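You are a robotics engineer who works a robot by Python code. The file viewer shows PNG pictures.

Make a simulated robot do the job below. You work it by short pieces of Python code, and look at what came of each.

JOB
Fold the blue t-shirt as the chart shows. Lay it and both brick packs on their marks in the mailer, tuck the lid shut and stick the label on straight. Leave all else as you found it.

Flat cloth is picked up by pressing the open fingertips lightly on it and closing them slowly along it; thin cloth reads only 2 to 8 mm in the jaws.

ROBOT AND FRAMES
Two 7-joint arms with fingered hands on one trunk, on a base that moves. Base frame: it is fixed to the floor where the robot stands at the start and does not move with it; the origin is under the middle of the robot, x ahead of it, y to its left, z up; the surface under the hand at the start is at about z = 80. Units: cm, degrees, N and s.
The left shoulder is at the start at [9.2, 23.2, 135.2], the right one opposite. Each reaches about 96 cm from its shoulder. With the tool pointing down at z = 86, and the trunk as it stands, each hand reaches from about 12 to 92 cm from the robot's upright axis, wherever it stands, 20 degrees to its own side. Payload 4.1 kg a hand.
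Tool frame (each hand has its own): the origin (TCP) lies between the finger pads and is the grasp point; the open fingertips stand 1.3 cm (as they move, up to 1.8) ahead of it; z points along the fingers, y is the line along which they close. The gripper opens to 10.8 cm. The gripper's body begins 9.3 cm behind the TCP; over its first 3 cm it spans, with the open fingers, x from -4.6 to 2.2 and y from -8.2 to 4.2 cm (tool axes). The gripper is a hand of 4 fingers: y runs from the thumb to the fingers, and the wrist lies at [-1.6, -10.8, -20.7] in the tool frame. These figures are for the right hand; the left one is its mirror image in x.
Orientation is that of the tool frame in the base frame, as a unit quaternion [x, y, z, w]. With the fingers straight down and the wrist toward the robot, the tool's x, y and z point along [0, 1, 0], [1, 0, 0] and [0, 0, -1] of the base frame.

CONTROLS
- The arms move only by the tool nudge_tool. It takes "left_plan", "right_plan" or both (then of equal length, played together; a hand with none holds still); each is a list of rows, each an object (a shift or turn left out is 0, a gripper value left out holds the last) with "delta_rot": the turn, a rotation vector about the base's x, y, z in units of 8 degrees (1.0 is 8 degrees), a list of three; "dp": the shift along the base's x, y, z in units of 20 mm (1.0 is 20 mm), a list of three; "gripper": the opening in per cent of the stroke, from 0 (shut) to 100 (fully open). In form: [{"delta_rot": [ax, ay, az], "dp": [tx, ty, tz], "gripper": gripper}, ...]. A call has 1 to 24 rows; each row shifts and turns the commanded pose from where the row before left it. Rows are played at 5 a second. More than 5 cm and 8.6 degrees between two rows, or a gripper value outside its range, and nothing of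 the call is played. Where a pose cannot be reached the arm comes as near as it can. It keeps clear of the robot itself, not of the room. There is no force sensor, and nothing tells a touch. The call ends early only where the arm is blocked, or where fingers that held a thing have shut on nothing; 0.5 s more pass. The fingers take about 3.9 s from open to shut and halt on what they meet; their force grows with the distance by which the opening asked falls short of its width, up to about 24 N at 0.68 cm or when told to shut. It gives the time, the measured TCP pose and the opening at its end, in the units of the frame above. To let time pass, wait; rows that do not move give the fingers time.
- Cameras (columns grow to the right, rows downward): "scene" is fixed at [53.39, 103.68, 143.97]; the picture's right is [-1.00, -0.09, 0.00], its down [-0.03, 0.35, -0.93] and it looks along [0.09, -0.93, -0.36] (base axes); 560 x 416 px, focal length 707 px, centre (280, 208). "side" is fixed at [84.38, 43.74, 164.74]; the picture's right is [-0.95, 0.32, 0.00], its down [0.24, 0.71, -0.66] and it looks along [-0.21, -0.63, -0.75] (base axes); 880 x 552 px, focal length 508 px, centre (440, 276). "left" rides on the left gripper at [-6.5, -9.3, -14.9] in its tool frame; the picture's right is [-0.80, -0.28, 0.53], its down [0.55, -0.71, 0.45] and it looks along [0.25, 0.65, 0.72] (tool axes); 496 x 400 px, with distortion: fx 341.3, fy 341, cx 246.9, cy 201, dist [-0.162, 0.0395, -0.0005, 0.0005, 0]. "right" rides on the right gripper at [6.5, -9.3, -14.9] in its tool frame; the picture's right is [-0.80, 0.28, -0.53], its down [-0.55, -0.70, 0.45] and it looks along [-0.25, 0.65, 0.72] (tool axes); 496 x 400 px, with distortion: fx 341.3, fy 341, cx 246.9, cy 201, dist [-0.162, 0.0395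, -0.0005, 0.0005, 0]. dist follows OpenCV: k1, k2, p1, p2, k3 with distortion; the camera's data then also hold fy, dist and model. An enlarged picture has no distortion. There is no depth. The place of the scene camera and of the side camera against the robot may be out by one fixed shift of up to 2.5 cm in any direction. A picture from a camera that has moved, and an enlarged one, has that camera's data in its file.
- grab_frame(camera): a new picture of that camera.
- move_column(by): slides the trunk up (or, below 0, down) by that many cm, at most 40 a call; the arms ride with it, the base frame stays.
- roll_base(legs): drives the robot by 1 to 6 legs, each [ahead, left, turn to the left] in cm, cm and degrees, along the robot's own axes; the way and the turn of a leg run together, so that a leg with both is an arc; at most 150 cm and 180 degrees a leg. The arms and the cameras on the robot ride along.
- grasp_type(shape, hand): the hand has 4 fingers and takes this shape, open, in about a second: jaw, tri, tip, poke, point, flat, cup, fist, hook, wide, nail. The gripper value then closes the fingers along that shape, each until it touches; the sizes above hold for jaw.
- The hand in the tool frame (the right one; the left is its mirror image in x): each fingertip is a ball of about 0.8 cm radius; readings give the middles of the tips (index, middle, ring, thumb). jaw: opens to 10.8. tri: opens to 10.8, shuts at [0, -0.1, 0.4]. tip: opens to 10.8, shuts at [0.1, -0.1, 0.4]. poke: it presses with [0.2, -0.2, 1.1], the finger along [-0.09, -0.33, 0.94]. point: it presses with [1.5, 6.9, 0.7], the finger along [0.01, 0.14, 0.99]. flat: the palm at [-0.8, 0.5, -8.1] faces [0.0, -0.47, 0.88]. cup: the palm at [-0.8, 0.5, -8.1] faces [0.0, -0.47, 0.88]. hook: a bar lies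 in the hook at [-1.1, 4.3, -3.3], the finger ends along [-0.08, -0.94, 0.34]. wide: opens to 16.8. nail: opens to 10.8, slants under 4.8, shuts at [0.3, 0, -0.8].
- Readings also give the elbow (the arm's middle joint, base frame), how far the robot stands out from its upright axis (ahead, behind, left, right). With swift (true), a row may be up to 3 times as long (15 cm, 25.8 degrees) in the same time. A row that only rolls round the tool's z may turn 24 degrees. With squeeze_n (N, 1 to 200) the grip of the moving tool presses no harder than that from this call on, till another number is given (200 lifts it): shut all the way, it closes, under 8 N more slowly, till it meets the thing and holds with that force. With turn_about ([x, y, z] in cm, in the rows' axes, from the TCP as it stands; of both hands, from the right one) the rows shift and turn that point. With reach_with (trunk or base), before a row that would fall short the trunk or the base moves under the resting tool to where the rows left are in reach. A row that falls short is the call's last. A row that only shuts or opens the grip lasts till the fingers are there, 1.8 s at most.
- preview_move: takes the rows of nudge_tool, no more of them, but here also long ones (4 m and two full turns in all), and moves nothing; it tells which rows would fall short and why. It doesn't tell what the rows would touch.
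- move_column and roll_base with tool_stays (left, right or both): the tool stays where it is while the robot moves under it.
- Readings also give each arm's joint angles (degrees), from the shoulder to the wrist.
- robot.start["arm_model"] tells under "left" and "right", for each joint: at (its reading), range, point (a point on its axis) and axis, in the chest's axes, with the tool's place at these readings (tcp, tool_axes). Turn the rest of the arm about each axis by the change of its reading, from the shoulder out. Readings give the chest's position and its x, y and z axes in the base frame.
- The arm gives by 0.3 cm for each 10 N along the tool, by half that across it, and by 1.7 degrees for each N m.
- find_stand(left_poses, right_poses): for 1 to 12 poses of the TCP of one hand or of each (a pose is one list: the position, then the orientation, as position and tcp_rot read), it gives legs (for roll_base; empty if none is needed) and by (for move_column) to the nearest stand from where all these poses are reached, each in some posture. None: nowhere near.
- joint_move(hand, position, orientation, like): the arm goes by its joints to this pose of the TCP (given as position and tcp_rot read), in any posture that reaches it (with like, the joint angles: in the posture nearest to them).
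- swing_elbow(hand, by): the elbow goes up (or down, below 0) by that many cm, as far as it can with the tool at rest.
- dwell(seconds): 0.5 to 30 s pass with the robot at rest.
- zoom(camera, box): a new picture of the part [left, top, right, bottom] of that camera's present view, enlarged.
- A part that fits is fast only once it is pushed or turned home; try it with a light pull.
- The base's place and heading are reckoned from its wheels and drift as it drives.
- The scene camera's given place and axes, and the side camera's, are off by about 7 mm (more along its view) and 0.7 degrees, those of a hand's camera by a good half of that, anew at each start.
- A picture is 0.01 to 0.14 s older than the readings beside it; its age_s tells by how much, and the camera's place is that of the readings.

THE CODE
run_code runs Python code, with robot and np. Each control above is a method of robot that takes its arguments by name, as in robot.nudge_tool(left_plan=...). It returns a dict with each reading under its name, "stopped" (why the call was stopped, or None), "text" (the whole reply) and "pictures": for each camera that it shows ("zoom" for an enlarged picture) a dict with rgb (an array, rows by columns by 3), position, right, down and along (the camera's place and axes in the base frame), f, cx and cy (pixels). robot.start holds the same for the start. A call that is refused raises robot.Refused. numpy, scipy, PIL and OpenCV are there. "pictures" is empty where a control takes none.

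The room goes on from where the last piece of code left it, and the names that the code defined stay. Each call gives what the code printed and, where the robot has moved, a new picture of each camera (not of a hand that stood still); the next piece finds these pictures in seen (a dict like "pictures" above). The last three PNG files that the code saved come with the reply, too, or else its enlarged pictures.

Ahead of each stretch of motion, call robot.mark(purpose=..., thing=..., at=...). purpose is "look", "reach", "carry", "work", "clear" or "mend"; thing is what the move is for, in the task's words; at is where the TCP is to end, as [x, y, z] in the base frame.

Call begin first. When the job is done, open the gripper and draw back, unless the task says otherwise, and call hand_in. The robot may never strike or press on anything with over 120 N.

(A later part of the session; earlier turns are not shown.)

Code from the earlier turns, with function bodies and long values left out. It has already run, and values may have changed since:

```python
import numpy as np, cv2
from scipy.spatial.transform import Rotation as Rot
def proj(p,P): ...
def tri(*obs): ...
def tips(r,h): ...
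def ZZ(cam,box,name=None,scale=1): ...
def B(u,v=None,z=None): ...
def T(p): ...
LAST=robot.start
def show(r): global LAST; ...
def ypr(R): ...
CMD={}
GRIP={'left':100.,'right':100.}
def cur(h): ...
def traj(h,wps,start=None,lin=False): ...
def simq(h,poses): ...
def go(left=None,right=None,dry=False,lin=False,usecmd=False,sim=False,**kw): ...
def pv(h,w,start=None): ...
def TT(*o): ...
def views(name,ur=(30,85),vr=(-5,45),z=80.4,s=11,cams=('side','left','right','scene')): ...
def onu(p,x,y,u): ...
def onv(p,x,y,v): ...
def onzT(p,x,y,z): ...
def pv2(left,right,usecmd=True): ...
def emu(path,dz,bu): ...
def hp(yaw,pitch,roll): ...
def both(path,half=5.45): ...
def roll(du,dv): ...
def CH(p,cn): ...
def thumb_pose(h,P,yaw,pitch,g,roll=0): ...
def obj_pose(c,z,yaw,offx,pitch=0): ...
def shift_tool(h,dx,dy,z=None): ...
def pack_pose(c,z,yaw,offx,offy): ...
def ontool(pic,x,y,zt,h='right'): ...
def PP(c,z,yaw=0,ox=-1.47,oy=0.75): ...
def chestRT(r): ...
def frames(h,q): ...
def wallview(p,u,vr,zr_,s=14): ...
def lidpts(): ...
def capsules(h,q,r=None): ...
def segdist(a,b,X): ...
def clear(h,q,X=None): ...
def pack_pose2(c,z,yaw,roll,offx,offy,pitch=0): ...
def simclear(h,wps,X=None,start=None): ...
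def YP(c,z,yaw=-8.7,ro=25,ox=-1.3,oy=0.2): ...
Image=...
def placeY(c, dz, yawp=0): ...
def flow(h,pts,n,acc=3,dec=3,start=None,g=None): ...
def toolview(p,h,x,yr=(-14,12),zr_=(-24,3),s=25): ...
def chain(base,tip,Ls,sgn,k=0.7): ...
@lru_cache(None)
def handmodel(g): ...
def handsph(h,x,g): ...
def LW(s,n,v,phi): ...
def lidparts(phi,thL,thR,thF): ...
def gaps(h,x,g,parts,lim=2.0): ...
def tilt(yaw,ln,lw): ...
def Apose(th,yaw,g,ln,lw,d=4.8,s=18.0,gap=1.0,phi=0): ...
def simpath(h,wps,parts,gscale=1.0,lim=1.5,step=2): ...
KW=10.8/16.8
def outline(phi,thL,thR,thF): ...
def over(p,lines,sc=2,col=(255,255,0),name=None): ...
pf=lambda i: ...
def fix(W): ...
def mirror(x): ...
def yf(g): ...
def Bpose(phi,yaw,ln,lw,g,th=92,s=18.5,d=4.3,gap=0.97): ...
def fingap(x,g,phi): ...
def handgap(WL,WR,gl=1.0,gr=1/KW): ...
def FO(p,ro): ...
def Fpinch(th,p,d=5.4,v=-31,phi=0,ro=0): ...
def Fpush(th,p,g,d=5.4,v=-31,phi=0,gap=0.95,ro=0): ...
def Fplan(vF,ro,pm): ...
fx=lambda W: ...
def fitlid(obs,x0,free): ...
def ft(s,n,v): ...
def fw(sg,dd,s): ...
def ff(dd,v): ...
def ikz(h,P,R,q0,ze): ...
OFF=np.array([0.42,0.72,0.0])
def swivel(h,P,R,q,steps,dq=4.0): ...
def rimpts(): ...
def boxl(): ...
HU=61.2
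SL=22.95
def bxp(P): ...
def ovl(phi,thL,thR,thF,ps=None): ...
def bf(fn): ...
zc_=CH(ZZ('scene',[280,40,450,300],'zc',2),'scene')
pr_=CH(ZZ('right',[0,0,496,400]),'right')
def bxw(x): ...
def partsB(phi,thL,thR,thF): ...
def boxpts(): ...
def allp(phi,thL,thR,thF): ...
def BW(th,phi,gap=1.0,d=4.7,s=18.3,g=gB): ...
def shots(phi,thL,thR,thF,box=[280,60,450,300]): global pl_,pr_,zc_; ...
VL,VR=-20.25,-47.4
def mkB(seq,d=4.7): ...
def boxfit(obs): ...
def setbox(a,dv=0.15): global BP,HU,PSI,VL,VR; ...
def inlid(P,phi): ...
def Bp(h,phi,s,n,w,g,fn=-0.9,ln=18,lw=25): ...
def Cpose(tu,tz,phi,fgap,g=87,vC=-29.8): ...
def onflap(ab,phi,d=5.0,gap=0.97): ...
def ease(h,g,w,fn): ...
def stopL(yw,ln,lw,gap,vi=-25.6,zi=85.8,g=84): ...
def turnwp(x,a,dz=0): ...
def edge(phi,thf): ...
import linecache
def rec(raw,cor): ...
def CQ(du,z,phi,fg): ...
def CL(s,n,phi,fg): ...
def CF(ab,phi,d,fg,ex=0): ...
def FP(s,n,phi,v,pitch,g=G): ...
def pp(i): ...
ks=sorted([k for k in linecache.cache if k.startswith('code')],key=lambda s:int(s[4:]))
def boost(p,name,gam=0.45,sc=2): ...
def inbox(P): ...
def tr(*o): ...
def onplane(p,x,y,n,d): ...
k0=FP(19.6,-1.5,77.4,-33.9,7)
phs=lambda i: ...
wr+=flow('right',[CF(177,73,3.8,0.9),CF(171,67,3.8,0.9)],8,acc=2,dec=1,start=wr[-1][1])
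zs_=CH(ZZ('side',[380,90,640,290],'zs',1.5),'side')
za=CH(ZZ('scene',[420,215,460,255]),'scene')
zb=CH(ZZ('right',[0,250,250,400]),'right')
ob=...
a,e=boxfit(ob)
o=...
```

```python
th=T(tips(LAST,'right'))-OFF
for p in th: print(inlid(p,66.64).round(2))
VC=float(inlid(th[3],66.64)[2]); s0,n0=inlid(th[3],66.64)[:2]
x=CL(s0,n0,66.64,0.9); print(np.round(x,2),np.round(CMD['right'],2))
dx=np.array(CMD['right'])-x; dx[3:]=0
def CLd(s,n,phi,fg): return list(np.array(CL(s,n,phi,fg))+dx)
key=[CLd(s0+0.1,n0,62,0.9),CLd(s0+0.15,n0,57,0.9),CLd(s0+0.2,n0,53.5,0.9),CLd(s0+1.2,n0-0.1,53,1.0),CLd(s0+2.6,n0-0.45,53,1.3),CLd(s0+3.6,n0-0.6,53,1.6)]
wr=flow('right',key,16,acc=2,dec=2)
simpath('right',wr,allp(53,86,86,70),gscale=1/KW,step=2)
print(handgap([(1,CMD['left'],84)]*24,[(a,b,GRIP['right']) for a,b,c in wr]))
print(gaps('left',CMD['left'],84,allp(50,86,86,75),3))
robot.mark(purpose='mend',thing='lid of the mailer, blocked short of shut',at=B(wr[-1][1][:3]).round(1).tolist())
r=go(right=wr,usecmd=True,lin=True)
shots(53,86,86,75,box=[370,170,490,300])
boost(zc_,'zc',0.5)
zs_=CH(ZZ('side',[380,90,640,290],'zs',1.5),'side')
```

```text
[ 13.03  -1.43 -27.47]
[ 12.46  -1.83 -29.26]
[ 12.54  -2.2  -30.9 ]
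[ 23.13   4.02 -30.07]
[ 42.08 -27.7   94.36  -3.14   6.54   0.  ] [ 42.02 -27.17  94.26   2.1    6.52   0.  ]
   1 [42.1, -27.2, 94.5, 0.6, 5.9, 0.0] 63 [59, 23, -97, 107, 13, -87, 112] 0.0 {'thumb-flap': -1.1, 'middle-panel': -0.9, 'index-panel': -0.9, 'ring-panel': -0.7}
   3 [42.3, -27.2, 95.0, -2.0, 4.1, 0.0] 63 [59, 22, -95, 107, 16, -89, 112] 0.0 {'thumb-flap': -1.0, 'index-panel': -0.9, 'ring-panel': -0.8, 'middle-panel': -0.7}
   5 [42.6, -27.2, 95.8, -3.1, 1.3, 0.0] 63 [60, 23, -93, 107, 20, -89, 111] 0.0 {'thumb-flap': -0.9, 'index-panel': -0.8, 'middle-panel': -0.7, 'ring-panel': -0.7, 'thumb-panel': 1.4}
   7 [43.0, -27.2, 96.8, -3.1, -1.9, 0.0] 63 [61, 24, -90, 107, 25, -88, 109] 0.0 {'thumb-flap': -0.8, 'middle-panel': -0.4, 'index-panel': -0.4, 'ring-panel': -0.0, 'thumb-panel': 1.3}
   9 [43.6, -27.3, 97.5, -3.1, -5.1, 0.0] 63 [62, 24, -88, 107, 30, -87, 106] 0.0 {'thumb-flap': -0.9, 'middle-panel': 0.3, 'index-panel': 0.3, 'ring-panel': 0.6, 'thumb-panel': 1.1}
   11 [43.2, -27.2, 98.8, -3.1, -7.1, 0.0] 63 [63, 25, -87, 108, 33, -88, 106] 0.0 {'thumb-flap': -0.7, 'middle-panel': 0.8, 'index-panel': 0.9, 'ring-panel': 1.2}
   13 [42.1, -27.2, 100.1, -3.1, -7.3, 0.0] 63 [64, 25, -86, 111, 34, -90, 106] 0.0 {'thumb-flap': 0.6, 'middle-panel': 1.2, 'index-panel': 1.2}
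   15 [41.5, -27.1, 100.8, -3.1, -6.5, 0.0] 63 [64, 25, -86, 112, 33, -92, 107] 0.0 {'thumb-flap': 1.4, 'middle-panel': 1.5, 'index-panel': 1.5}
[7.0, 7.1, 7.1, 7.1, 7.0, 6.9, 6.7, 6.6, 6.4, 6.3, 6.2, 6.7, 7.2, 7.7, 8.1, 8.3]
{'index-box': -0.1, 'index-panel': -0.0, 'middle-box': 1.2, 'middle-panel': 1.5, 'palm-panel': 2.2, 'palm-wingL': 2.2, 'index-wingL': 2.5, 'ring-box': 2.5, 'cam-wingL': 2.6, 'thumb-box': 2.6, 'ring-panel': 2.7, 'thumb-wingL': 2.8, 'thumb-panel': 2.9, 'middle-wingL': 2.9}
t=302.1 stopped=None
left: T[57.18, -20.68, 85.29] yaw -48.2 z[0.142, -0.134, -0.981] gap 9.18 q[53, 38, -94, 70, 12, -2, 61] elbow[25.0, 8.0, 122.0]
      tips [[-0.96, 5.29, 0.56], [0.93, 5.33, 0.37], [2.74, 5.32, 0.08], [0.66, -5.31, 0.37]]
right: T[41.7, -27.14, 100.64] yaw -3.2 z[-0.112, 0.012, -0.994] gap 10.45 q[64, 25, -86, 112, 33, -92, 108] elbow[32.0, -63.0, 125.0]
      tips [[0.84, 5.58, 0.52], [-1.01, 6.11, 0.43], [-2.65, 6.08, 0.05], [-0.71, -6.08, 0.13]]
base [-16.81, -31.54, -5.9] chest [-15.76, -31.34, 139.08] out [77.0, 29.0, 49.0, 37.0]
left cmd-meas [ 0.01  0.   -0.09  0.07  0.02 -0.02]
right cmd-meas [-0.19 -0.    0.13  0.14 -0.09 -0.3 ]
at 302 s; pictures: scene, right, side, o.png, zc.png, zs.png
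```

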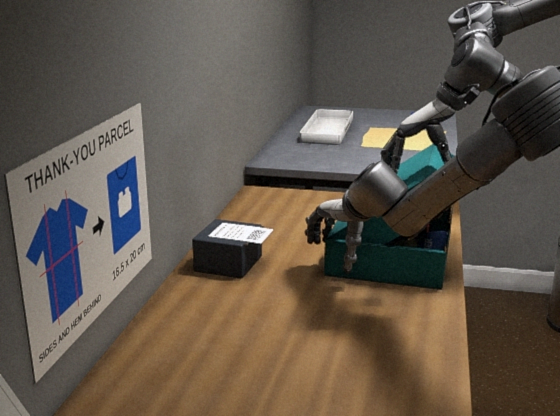

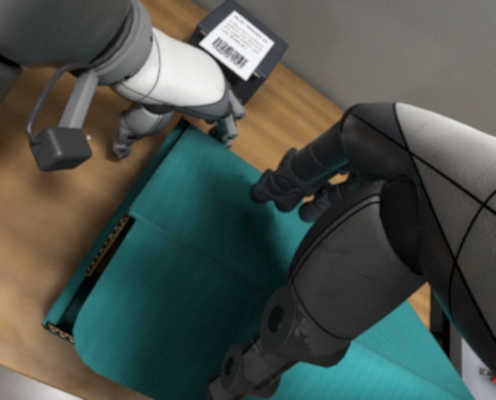

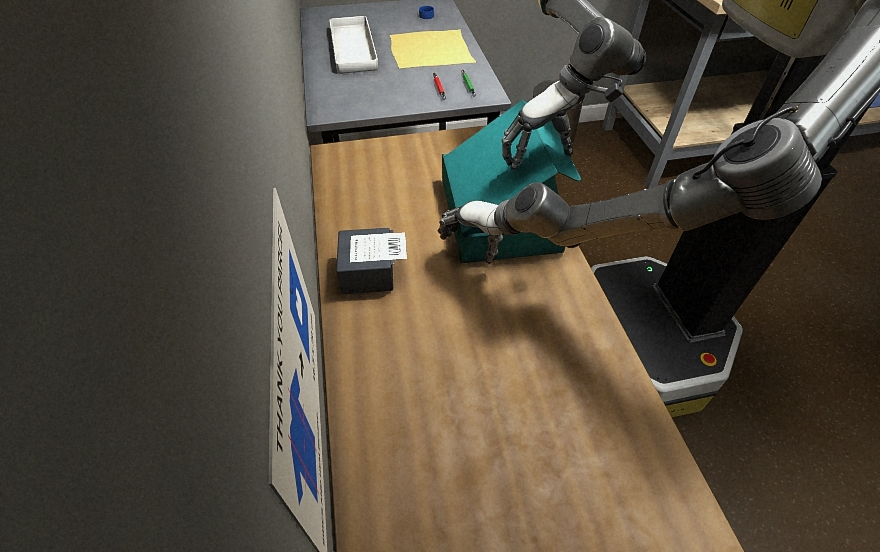

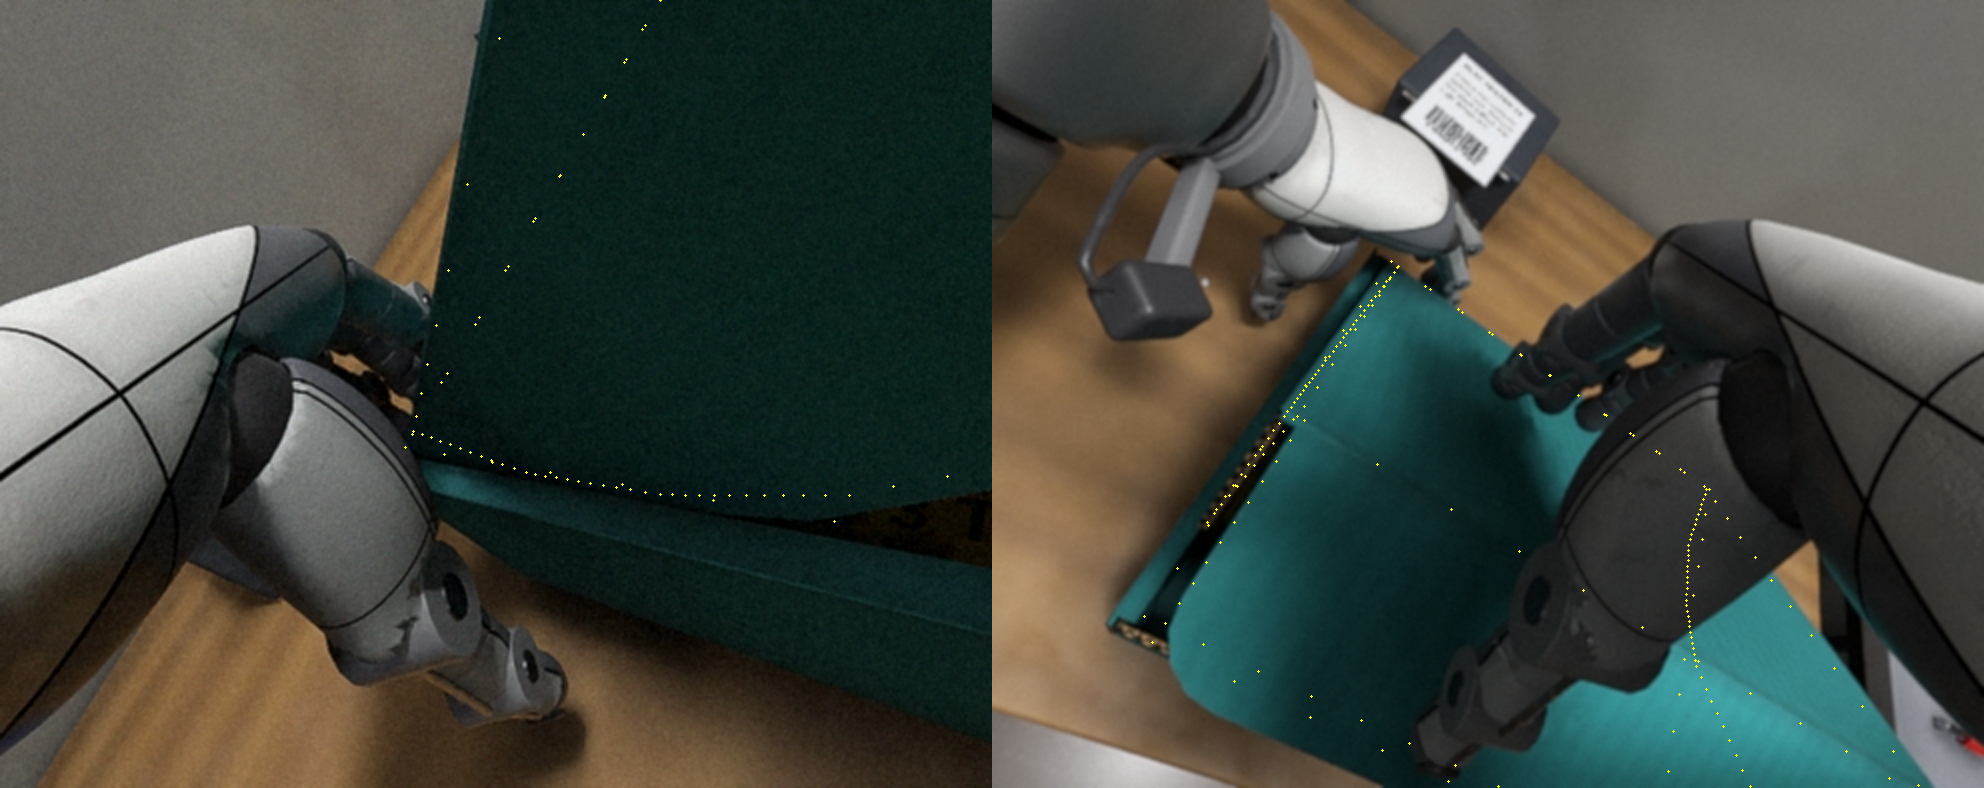

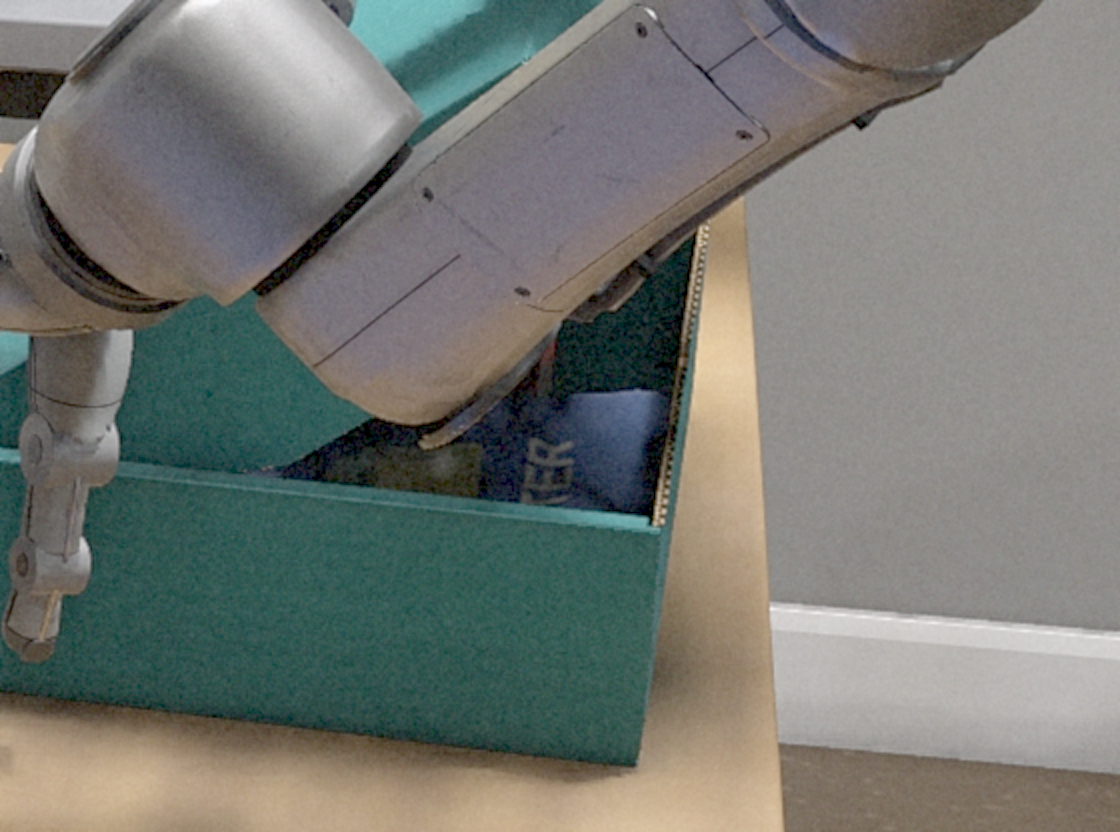

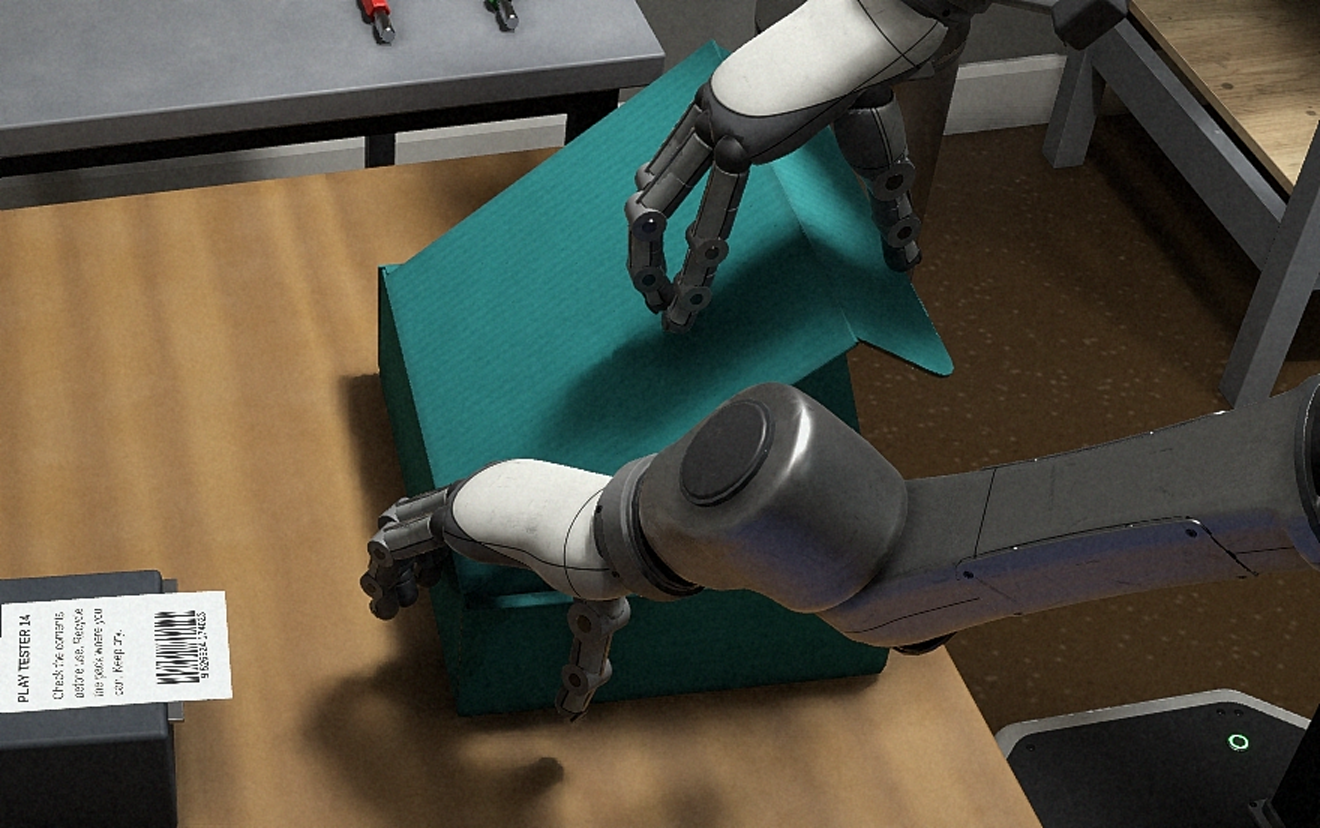

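```python
def avg(cam,box,n=6):
    ps=[ZZ(cam,box) for i in range(n)]; p=dict(ps[-1]); p['rgb']=np.mean([q['rgb'].astype(float) for q in ps],0); return CH(p,cam)
def boost2(p,name,gain=4,gam=0.6,sc=2,blur=0.8):
    im=cv2.GaussianBlur(np.array(p['rgb'],np.float32),(0,0),blur)
    im=cv2.resize(im,None,fx=sc,fy=sc,interpolation=cv2.INTER_CUBIC)/255*gain
    Image.fromarray((np.clip(im,0,1)**gam*255).astype(np.uint8)).save(name+'.png')
za=avg('scene',[395,205,450,255]); boost2(za,'za',3)
zb=avg('left',[370,220,496,320]); boost2(zb,'zb',4)
ob=[(zs_,464/1.5,607/1.5,'LBt'),(zs_,458/1.5,716/1.5,'LBb'),(zs_,881/1.5,673/1.5,'LFb'),(zs_,378/1.5,267/1.5,'RBt'),(zc_,660/2,530/2,'LFt'),(zc_,637/2,765/2,'LFb')]
a,e=boxfit(ob); print(a,e); setbox(a,0.1)
o=[(zs_,714/1.5,41/1.5,bf(ft(SL+0.35,0,VR-0.15))),(zs_,856/1.5,342/1.5,bf(ft(SL+0.35,0,VL+0.15))),(zs_,952/1.5,368/1.5,bf(ff(7.3,VL-2.4)))]
print(fitlid(o,dict(phi=53,thF=70,du=0,dv=0,thL=86,thR=86),['phi','thF']))
```

```text
[ 57.93 -35.96  -3.54] 0.16
({'phi': 53.11, 'thF': 67.8, 'du': 0.0, 'dv': 0.0, 'thL': 86.0, 'thR': 86.0}, array([0.15, 0.01, 0.24, 0.01, 0.19, 0.17]))
at 302 s; pictures: za.png, zb.png
```

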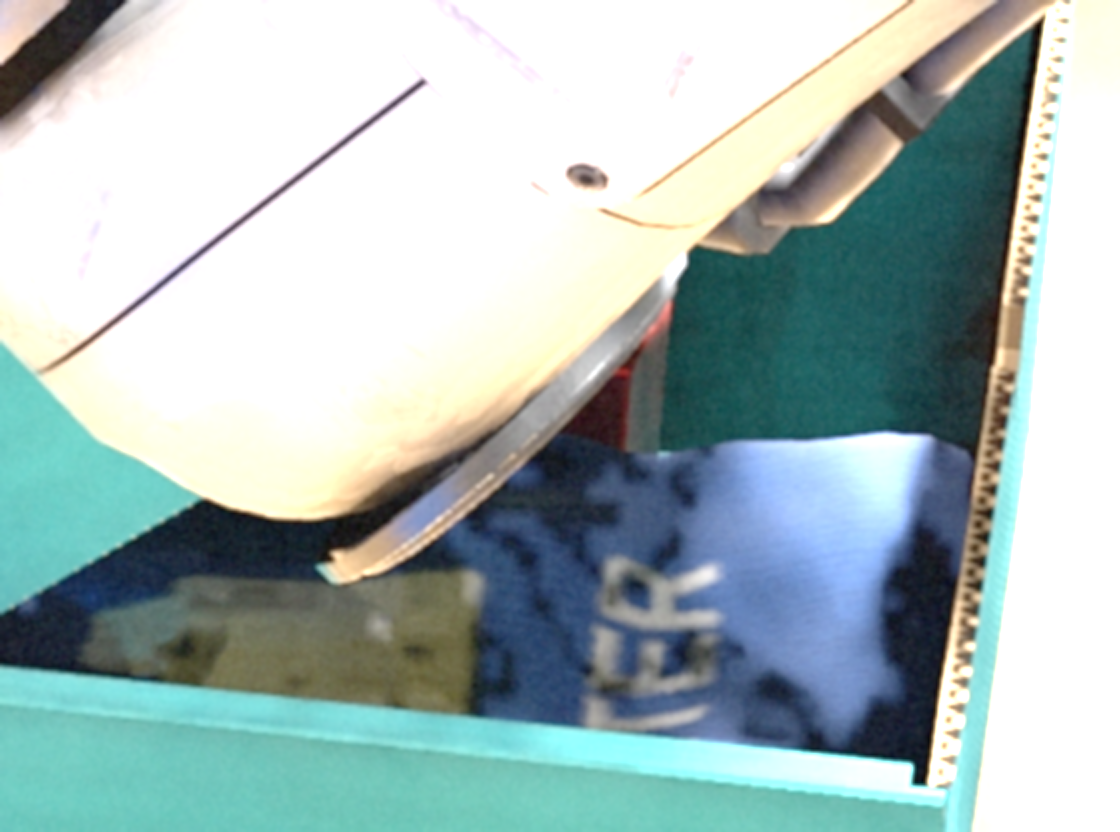

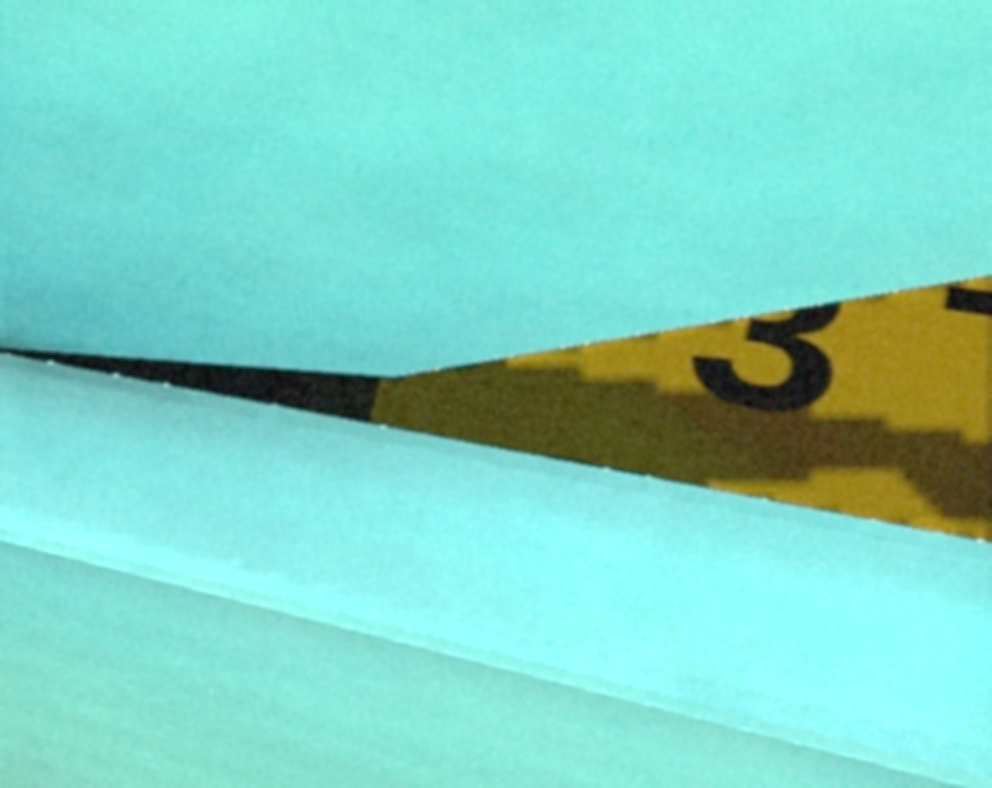

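```python
Hm=cv2.getPerspectiveTransform(np.float32([[398,367],[501,399],[404,735],[277,697]]),np.float32([[5,1.85],[5,-1.85],[-5,-1.85],[-5,1.85]]))
pts=np.float32([[[412,545],[440,545],[427,531],[427,560],[388,465],[425,475],[400,500]]])
print(cv2.perspectiveTransform(pts,Hm).round(2))
for nm,x,y in[('3 bottom',768,410),('3 left',694,360),('3 right',833,370),('brick edge',378,385),('brick edge',370,418),('rim line',850,515),('T',947,300)]: print(nm,onplane(zb,x/2,y/2,[0,0,1],83.42).round(2))
print('rim inner',[onplane(zb,x/2,y/2,[0,0,1],87.9).round(2) for x,y in[(100,372),(900,522)]],'outer',[onplane(zb,x/2,y/2,[0,0,1],87.9).round(2) for x,y in[(100,560),(800,738)]])
print('cam',inbox(T(zb['position'])).round(2))
print('red',[onplane(za,x/2,y/2,[0,0,1],83.42).round(2) for x,y in[(673,301),(632,368),(612,371)]])
print('red foot',[onplane(za,x/2,y/2,[0,0,1],80.27).round(2) for x,y in[(660,450)]])
print('left rim',[onplane(za,x/2,y/2,[0,0,1],87.9).round(2) for x,y in[(912,763),(945,797),(1045,12)]])
```

```text
[[[-0.25 -0.45]
  [-0.02 -1.28]
  [ 0.26 -0.77]
  [-0.53 -1.03]
  [ 1.82  1.07]
  [ 1.86 -0.17]
  [ 0.91  0.34]]]
3 bottom [-12.48  12.    83.42]
3 left [-12.08  11.76  83.42]
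3 right [-12.75  11.68  83.42]
brick edge [-10.44  12.29  83.42]
brick edge [-10.45  12.52  83.42]
rim line [-12.94  12.53  83.42]
T [-13.2   11.14  83.42]
rim inner [array([-10.83,  14.3 ,  87.9 ]), array([-13.91,  14.26,  87.9 ])] outer [array([-11.09,  15.2 ,  87.9 ]), array([-13.73,  15.17,  87.9 ])]
cam [-15.57  18.17  97.94]
red [array([-18.56, -11.4 ,  83.42]), array([-18.23,  -8.76,  83.42]), array([-17.98,  -8.58,  83.42])]
red foot [array([-18.43, -13.68,  80.27])]
left rim [array([-23.02,  13.99,  87.9 ]), array([-23.45,  14.87,  87.9 ]), array([-23.18, -12.05,  87.9 ])]
at 302 s; pictures: none, as the robot has not moved
```

```python
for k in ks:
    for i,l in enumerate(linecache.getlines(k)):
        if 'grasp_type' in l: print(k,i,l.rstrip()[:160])
def BX(du,dv,z,yaw=0,pitch=0,roll=0):
    """TCP waypoint from box coordinates"""
    return bxw([HU+du+OFF[0],(VL+VR)/2+dv+OFF[1],z,yaw,pitch,roll])
print(inbox(np.array(CMD['right'][:3])-OFF).round(1))
key=[BX(-22.5,6.5,103.6,0,-2),BX(-29.5,4.5,103.0,2,0),BX(-34,3.2,98.5,4,2),BX(-35,2.5,91.5,5,4)]
wr=flow('right',key,15,acc=2,dec=3)
simpath('right',wr,allp(53.1,86,86,68),gscale=1/KW,step=1,lim=2.5)
print(handgap([(1,CMD['left'],84)]*24,[(a,b,GRIP['right']) for a,b,c in wr]))
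go(right=wr,usecmd=True,lin=True,dry=True)
```

```text
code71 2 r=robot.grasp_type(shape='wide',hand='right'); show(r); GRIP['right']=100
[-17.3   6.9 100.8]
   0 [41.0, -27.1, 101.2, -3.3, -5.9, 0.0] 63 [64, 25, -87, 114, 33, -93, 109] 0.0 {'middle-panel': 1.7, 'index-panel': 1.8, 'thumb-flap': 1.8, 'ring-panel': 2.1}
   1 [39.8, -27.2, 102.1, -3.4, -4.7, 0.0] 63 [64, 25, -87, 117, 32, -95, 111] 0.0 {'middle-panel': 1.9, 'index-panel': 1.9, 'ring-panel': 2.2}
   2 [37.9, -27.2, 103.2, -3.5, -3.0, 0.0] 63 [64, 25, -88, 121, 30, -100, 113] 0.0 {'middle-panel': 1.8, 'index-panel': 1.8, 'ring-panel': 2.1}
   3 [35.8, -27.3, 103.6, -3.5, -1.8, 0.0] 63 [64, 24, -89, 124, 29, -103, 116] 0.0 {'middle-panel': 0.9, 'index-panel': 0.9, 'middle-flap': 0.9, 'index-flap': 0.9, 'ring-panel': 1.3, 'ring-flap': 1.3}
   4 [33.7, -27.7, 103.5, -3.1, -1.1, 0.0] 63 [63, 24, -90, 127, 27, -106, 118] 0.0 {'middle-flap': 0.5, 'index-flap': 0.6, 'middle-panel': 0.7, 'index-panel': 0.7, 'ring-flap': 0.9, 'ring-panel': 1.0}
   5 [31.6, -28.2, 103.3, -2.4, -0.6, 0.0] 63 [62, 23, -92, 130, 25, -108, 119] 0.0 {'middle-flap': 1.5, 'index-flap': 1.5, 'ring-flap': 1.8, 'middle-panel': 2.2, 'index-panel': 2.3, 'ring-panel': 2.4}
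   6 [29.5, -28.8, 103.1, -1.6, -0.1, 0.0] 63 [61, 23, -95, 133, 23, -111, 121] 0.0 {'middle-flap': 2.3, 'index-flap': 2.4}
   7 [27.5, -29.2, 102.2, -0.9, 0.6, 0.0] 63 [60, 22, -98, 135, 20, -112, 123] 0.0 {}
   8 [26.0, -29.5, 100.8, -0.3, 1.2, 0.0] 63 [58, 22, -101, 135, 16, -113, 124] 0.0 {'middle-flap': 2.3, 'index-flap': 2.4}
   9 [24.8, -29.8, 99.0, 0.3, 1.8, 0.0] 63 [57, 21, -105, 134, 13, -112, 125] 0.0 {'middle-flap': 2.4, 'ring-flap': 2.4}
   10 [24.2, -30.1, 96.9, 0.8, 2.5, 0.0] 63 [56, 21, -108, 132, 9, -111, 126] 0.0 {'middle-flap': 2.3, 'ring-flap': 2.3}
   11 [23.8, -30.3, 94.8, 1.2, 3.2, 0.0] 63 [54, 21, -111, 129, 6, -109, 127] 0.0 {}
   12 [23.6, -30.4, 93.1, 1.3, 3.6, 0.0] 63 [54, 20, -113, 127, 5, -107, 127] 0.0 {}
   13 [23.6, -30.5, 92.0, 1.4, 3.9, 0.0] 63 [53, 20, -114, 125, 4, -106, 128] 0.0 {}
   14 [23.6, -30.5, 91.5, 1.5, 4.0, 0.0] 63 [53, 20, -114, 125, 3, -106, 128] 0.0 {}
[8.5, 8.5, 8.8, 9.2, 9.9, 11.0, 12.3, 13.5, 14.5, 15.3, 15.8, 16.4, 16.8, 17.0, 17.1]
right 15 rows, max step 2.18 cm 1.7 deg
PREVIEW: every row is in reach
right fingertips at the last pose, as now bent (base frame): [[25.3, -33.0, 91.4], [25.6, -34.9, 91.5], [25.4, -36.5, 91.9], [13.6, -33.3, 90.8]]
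at 302 s; pictures: scene, side
```

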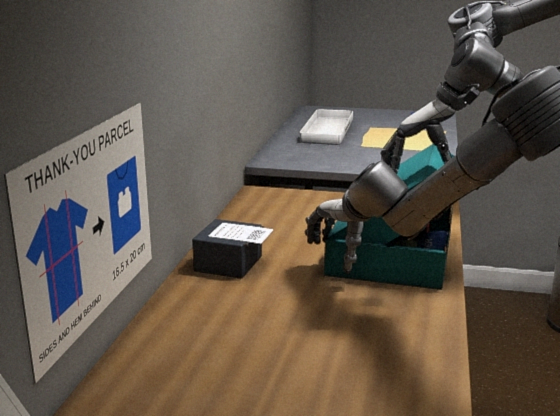

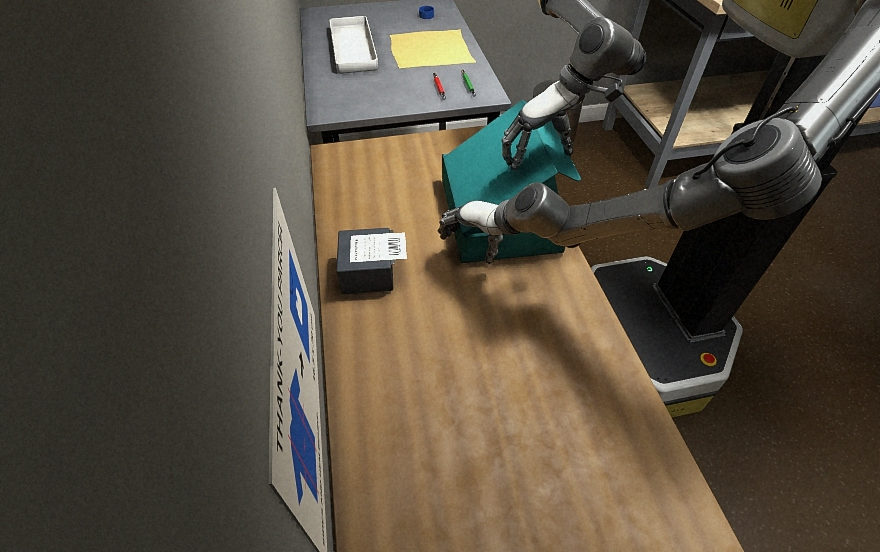

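```python
key=[BX(-22.0,6.5,104.6,0,-2),BX(-29.5,4.5,103.8,2,0),BX(-34,3.2,98.5,4,2),BX(-35,2.5,90.0,5,4)]
wr=flow('right',key,15,acc=2,dec=3)
robot.mark(purpose='mend',thing='brick packs that slid off their marks',at=B(wr[-1][1][:3]).round(1).tolist())
r=go(right=wr,usecmd=True,lin=True)
if r is not None and r['stopped'] is None:
    r=robot.grasp_type(shape='flat',hand='right'); show(r); GRIP['right']=100
zb=avg('right',[0,0,496,400]); boost2(zb,'zb',2.5)
zc_=CH(ZZ('scene',[400,170,540,280],'zc',2),'scene')
zs_=CH(ZZ('side',[480,70,720,250],'zs',1.5),'side')
```

```text
t=305.5 stopped=None
left: T[57.17, -20.67, 85.28] yaw -48.2 z[0.142, -0.132, -0.981] gap 9.07 q[53, 38, -94, 70, 12, -2, 61] elbow[25.0, 8.0, 122.0]
      tips [[-0.99, 5.19, 0.36], [0.93, 5.33, 0.37], [2.74, 5.32, 0.08], [0.66, -5.31, 0.37]]
right: T[23.72, -30.47, 89.91] yaw 1.2 z[0.077, 0.0, -0.997] gap 10.45 q[54, 19, -116, 122, 3, -105, 130] elbow[27.0, -61.0, 117.0]
      tips [[0.84, 5.58, 0.52], [-1.01, 6.11, 0.43], [-2.65, 6.08, 0.05], [-0.71, -6.08, 0.13]]
base [-16.81, -31.54, -5.9] chest [-15.84, -31.33, 139.03] out [77.0, 29.0, 49.0, 37.0]
t=306.4 stopped=None
left: T[57.15, -20.69, 85.29] yaw -48.2 z[0.142, -0.134, -0.981] gap 9.1 q[53, 38, -94, 70, 12, -2, 61] elbow[25.0, 8.0, 122.0]
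      tips [[-0.84, 5.28, 0.45], [0.93, 5.33, 0.37], [2.74, 5.32, 0.08], [0.66, -5.31, 0.37]]
right: T[23.75, -30.49, 89.93] yaw 1.2 z[0.078, 0.002, -0.997] gap 0.0 q[54, 19, -116, 122, 3, -105, 130] elbow[27.0, -61.0, 117.0]
      tips [[1.28, 10.01, -2.16], [-1.08, 10.9, -1.69], [-3.57, 10.13, -2.1], [1.38, 5.05, -2.6]]
base [-16.81, -31.54, -5.9] chest [-15.85, -31.34, 139.03] out [77.0, 29.0, 49.0, 37.0]
at 306 s; pictures: scene, right, side, zb.png, zc.png, zs.png
```

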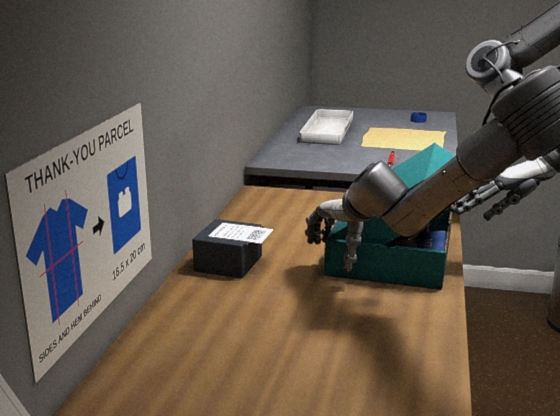

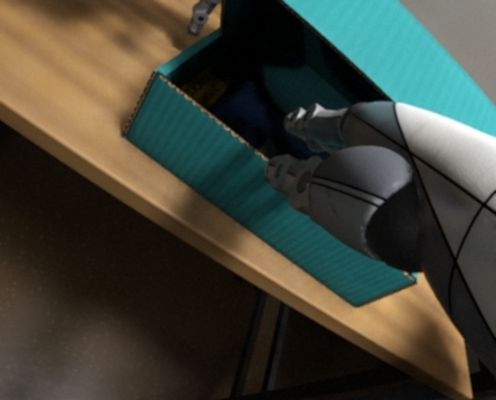

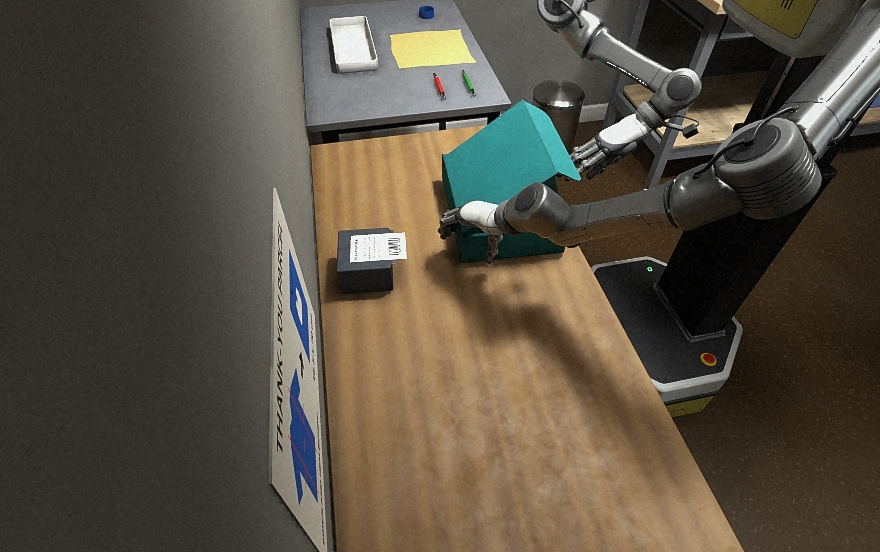

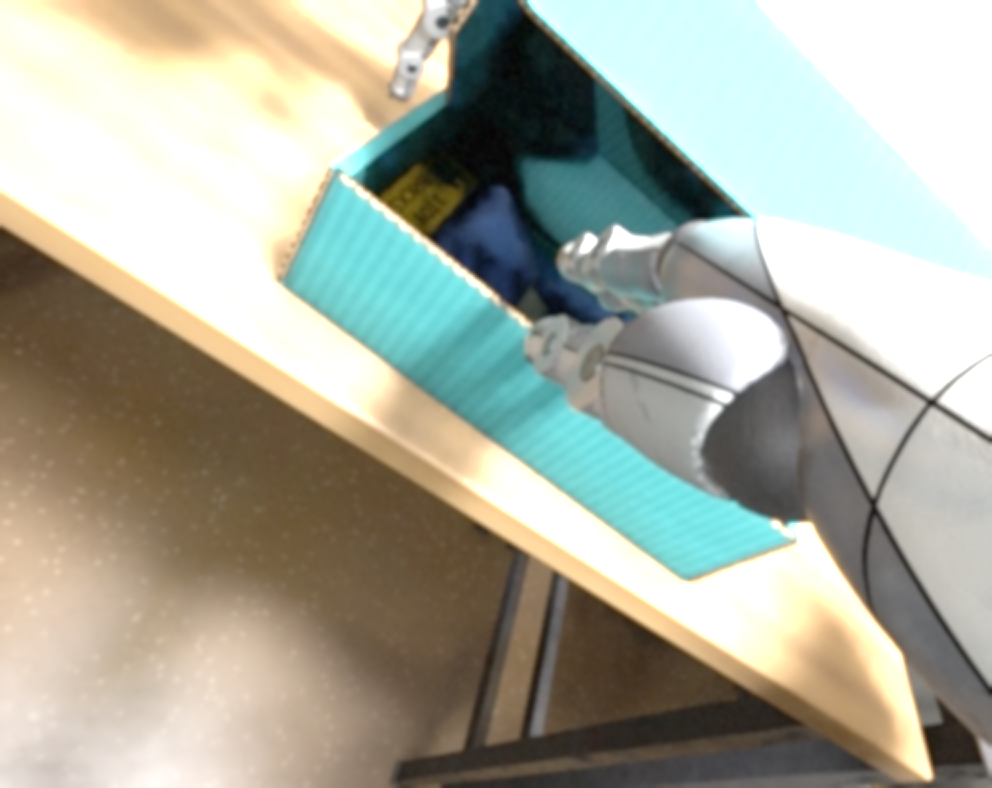

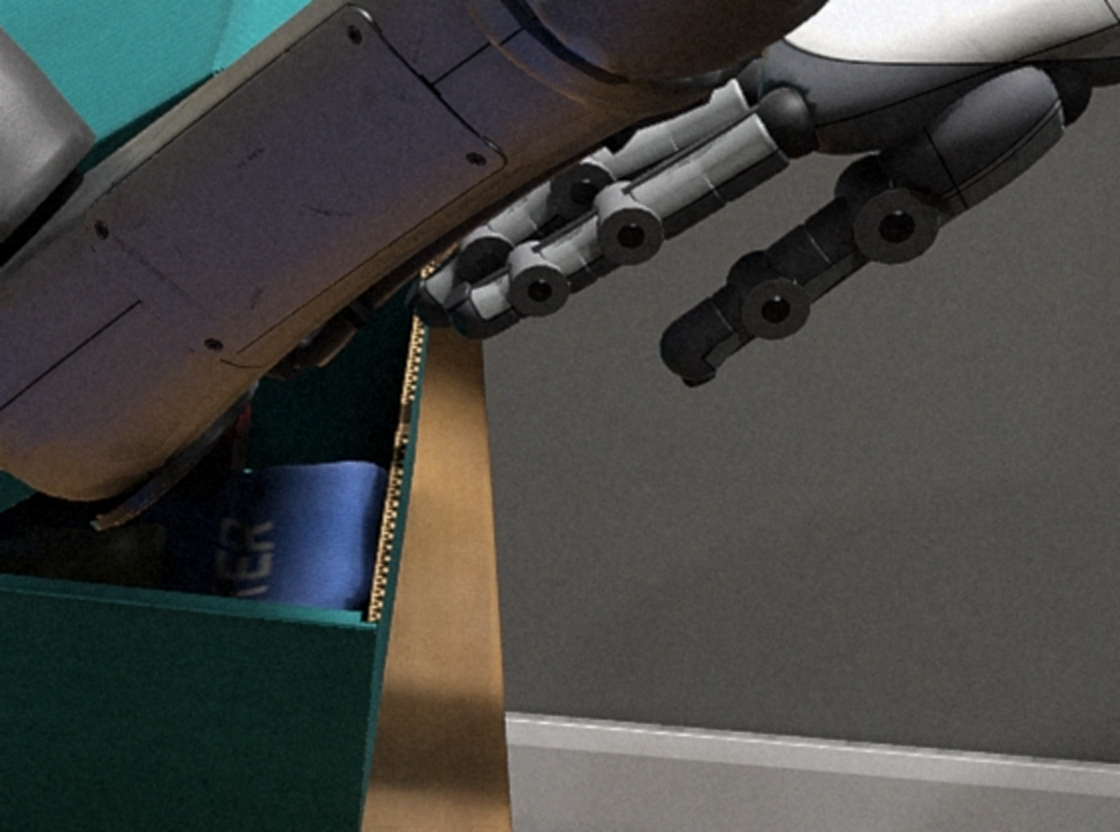

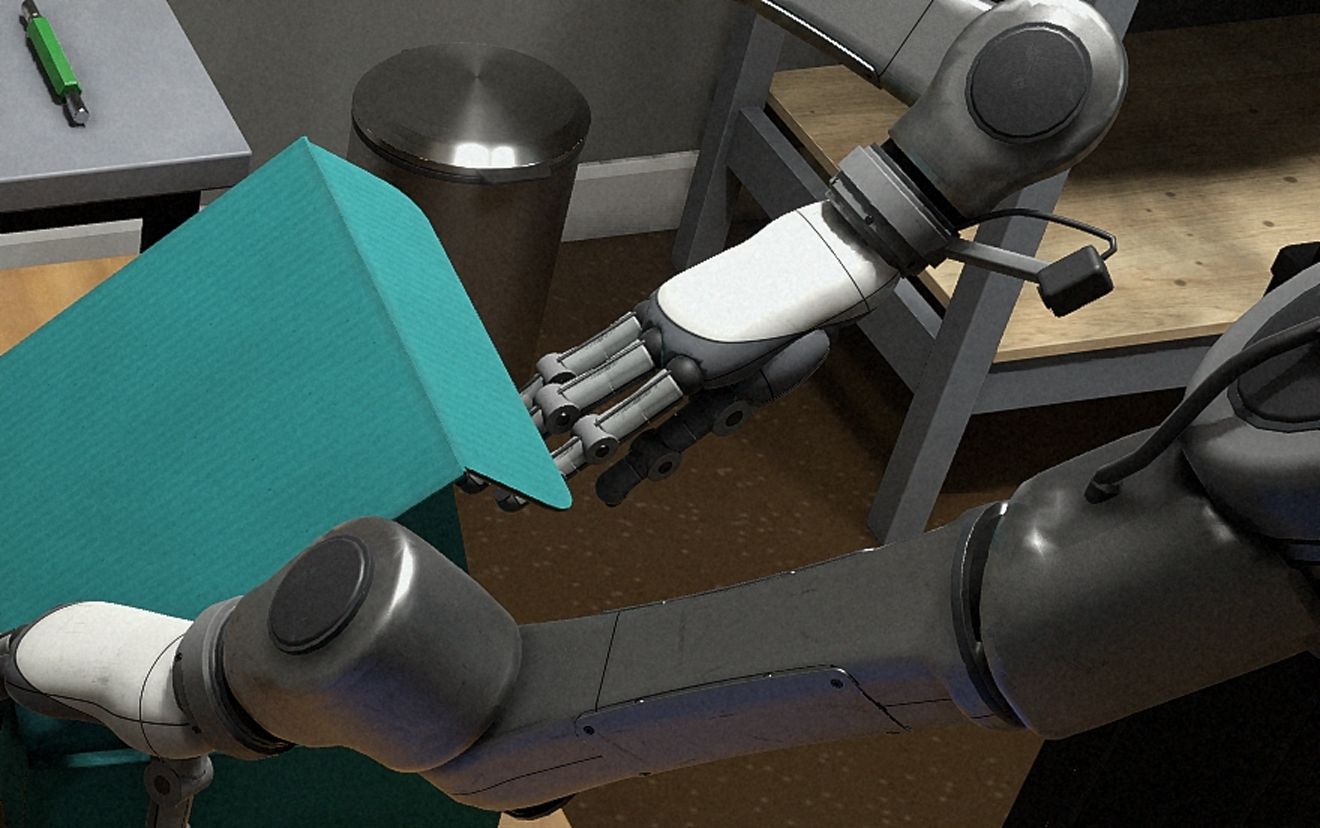

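```python
zb=avg('right',[140,20,290,160],8); boost2(zb,'zb',3.5)
Rt=Rot.from_quat(LAST['right_tcp_rot']).as_matrix(); Pt=np.array(LAST['right_position'])-B(OFF)
def tl(*o): X,e=tri(*o)[:2]; return (Rt.T@(X-Pt)).round(1).tolist(),np.round(e,1).tolist()
for nm,a,b in[('iTip',(476,312),(512,497)),('iDIP disc',(540,290),None),('iPIP disc',(630,236),(602,450)),('iMCP',(787,118),(683,373)),('tTip',(692,350),(612,487)),('tIP disc',(775,308),(664,467)),('tMP disc',(897,226),(733,417)),('tBase',(1068,92),None),('tBall top',(1035,70),(822,333))]:
    if b: print(nm,tl((zc_,a[0]/2,a[1]/2),(zs_,b[0]/1.5,b[1]/1.5)))
def tx(p,x,y,xt):
    o=Rt.T@(p['position']-Pt); d=Rt.T@(np.array(p['along'])+np.array(p['right'])*(x-p['cx'])/p['f']+np.array(p['down'])*(y-p['cy'])/p['f']); return (o+d*(xt-o[0])/d[0]).round(1).tolist()
print('thumb underside',[tx(zc_,x/2,y/2,0.8) for x,y in[(700,385),(780,338),(905,262),(960,212),(1020,180),(1062,130),(1088,100)]])
```

```text
iTip ([1.5, 10.1, -2.2], [0.0, 0.0])
iPIP disc ([2.2, 6.6, -5.2], [0.0, 0.0])
iMCP ([1.4, 3.2, -8.7], [0.0, 0.0])
tTip ([0.7, 4.3, -1.7], [0.0, 0.0])
tIP disc ([1.8, 2.6, -3.6], [0.0, 0.0])
tMP disc ([1.9, 0.0, -6.3], [0.0, 0.0])
tBall top ([2.6, -2.4, -11.2], [0.0, 0.0])
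thumb underside [[0.8, 4.0, -0.8], [0.8, 2.2, -2.4], [0.8, -0.6, -5.0], [0.8, -1.7, -6.6], [0.8, -3.0, -7.6], [0.8, -3.7, -9.1], [0.8, -4.2, -10.0]]
at 306 s; pictures: zb.png
```

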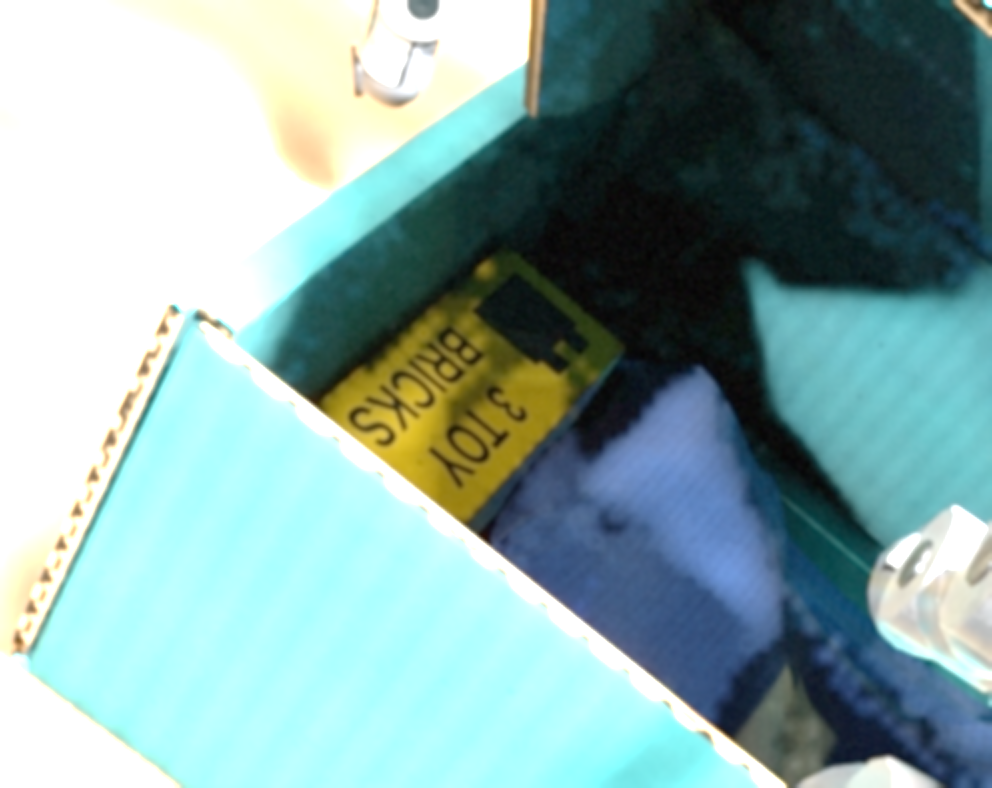

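```python
for nm,x,y in[('rear outer',505,243),('rear inner',625,350),('outer',318,402),('inner',468,522)]: print(nm,onplane(zb,x/2,y/2,[0,0,1],83.42).round(2))
for nm,x,y in[('wall inner',235,337),('wall inner',527,115),('LFt',178,308),('front rim',470,535)]: print(nm,onplane(zb,x/2,y/2,[0,0,1],87.9).round(2))
print('LFb',onplane(zb,14/2,650/2,[0,0,1],79.86).round(2))
print('wing corner',onplane(zb,533/2,113/2,[1,0,0],-20.2).round(2))
pv_=robot.preview_move(right_plan=[{'dp':[0,0,0]}]); print(pv_['text'][-330:]); print(tips(LAST,'right').round(1))
pr_=CH(ZZ('right',[200,60,400,240]),'right'); zc2=CH(ZZ('scene',[450,170,530,230]),'scene')
def dots(p,P,sc=2):
    im=cv2.resize(np.array(p['rgb'],np.uint8),None,fx=sc,fy=sc,interpolation=cv2.INTER_CUBIC).copy()
    for X in P:
        uv=(proj(p,X[None])[0]+0.5)*sc; rr=0.8*p['f']/np.linalg.norm(X-p['position'])*sc
        cv2.circle(im,tuple(uv.astype(int).tolist()),int(rr),(255,255,0),1)
    return im
Pt4=tips(LAST,'right')-B(OFF)
Image.fromarray(dots(pr_,Pt4)).save('z1.png'); Image.fromarray(dots(zc2,Pt4)).save('z2.png')
```

```text
rear outer [-6.71 14.05 83.42]
rear inner [-6.83 10.46 83.42]
outer [-16.32  13.99  83.42]
inner [-16.24  10.44  83.42]
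wall inner [-22.81  14.2   87.9 ]
wall inner [-10.69  14.39  87.9 ]
LFt [-23.15  15.    87.9 ]
front rim [-22.91   9.81  87.9 ]
LFb [-22.94  15.06  79.86]
wing corner [-20.2   12.66  92.33]
every row is in reach
right fingertips at the last pose, as now bent (base frame): [[29.5, -33.0, 92.9], [30.4, -35.5, 92.5], [29.2, -37.8, 92.9], [24.5, -32.4, 92.9]]
[[ 29.6 -33.   92.9]
 [ 30.2 -35.5  92.5]
 [ 29.2 -37.9  92.8]
 [ 24.6 -32.4  92.9]]
at 306 s; pictures: scene, side, z1.png, z2.png
```

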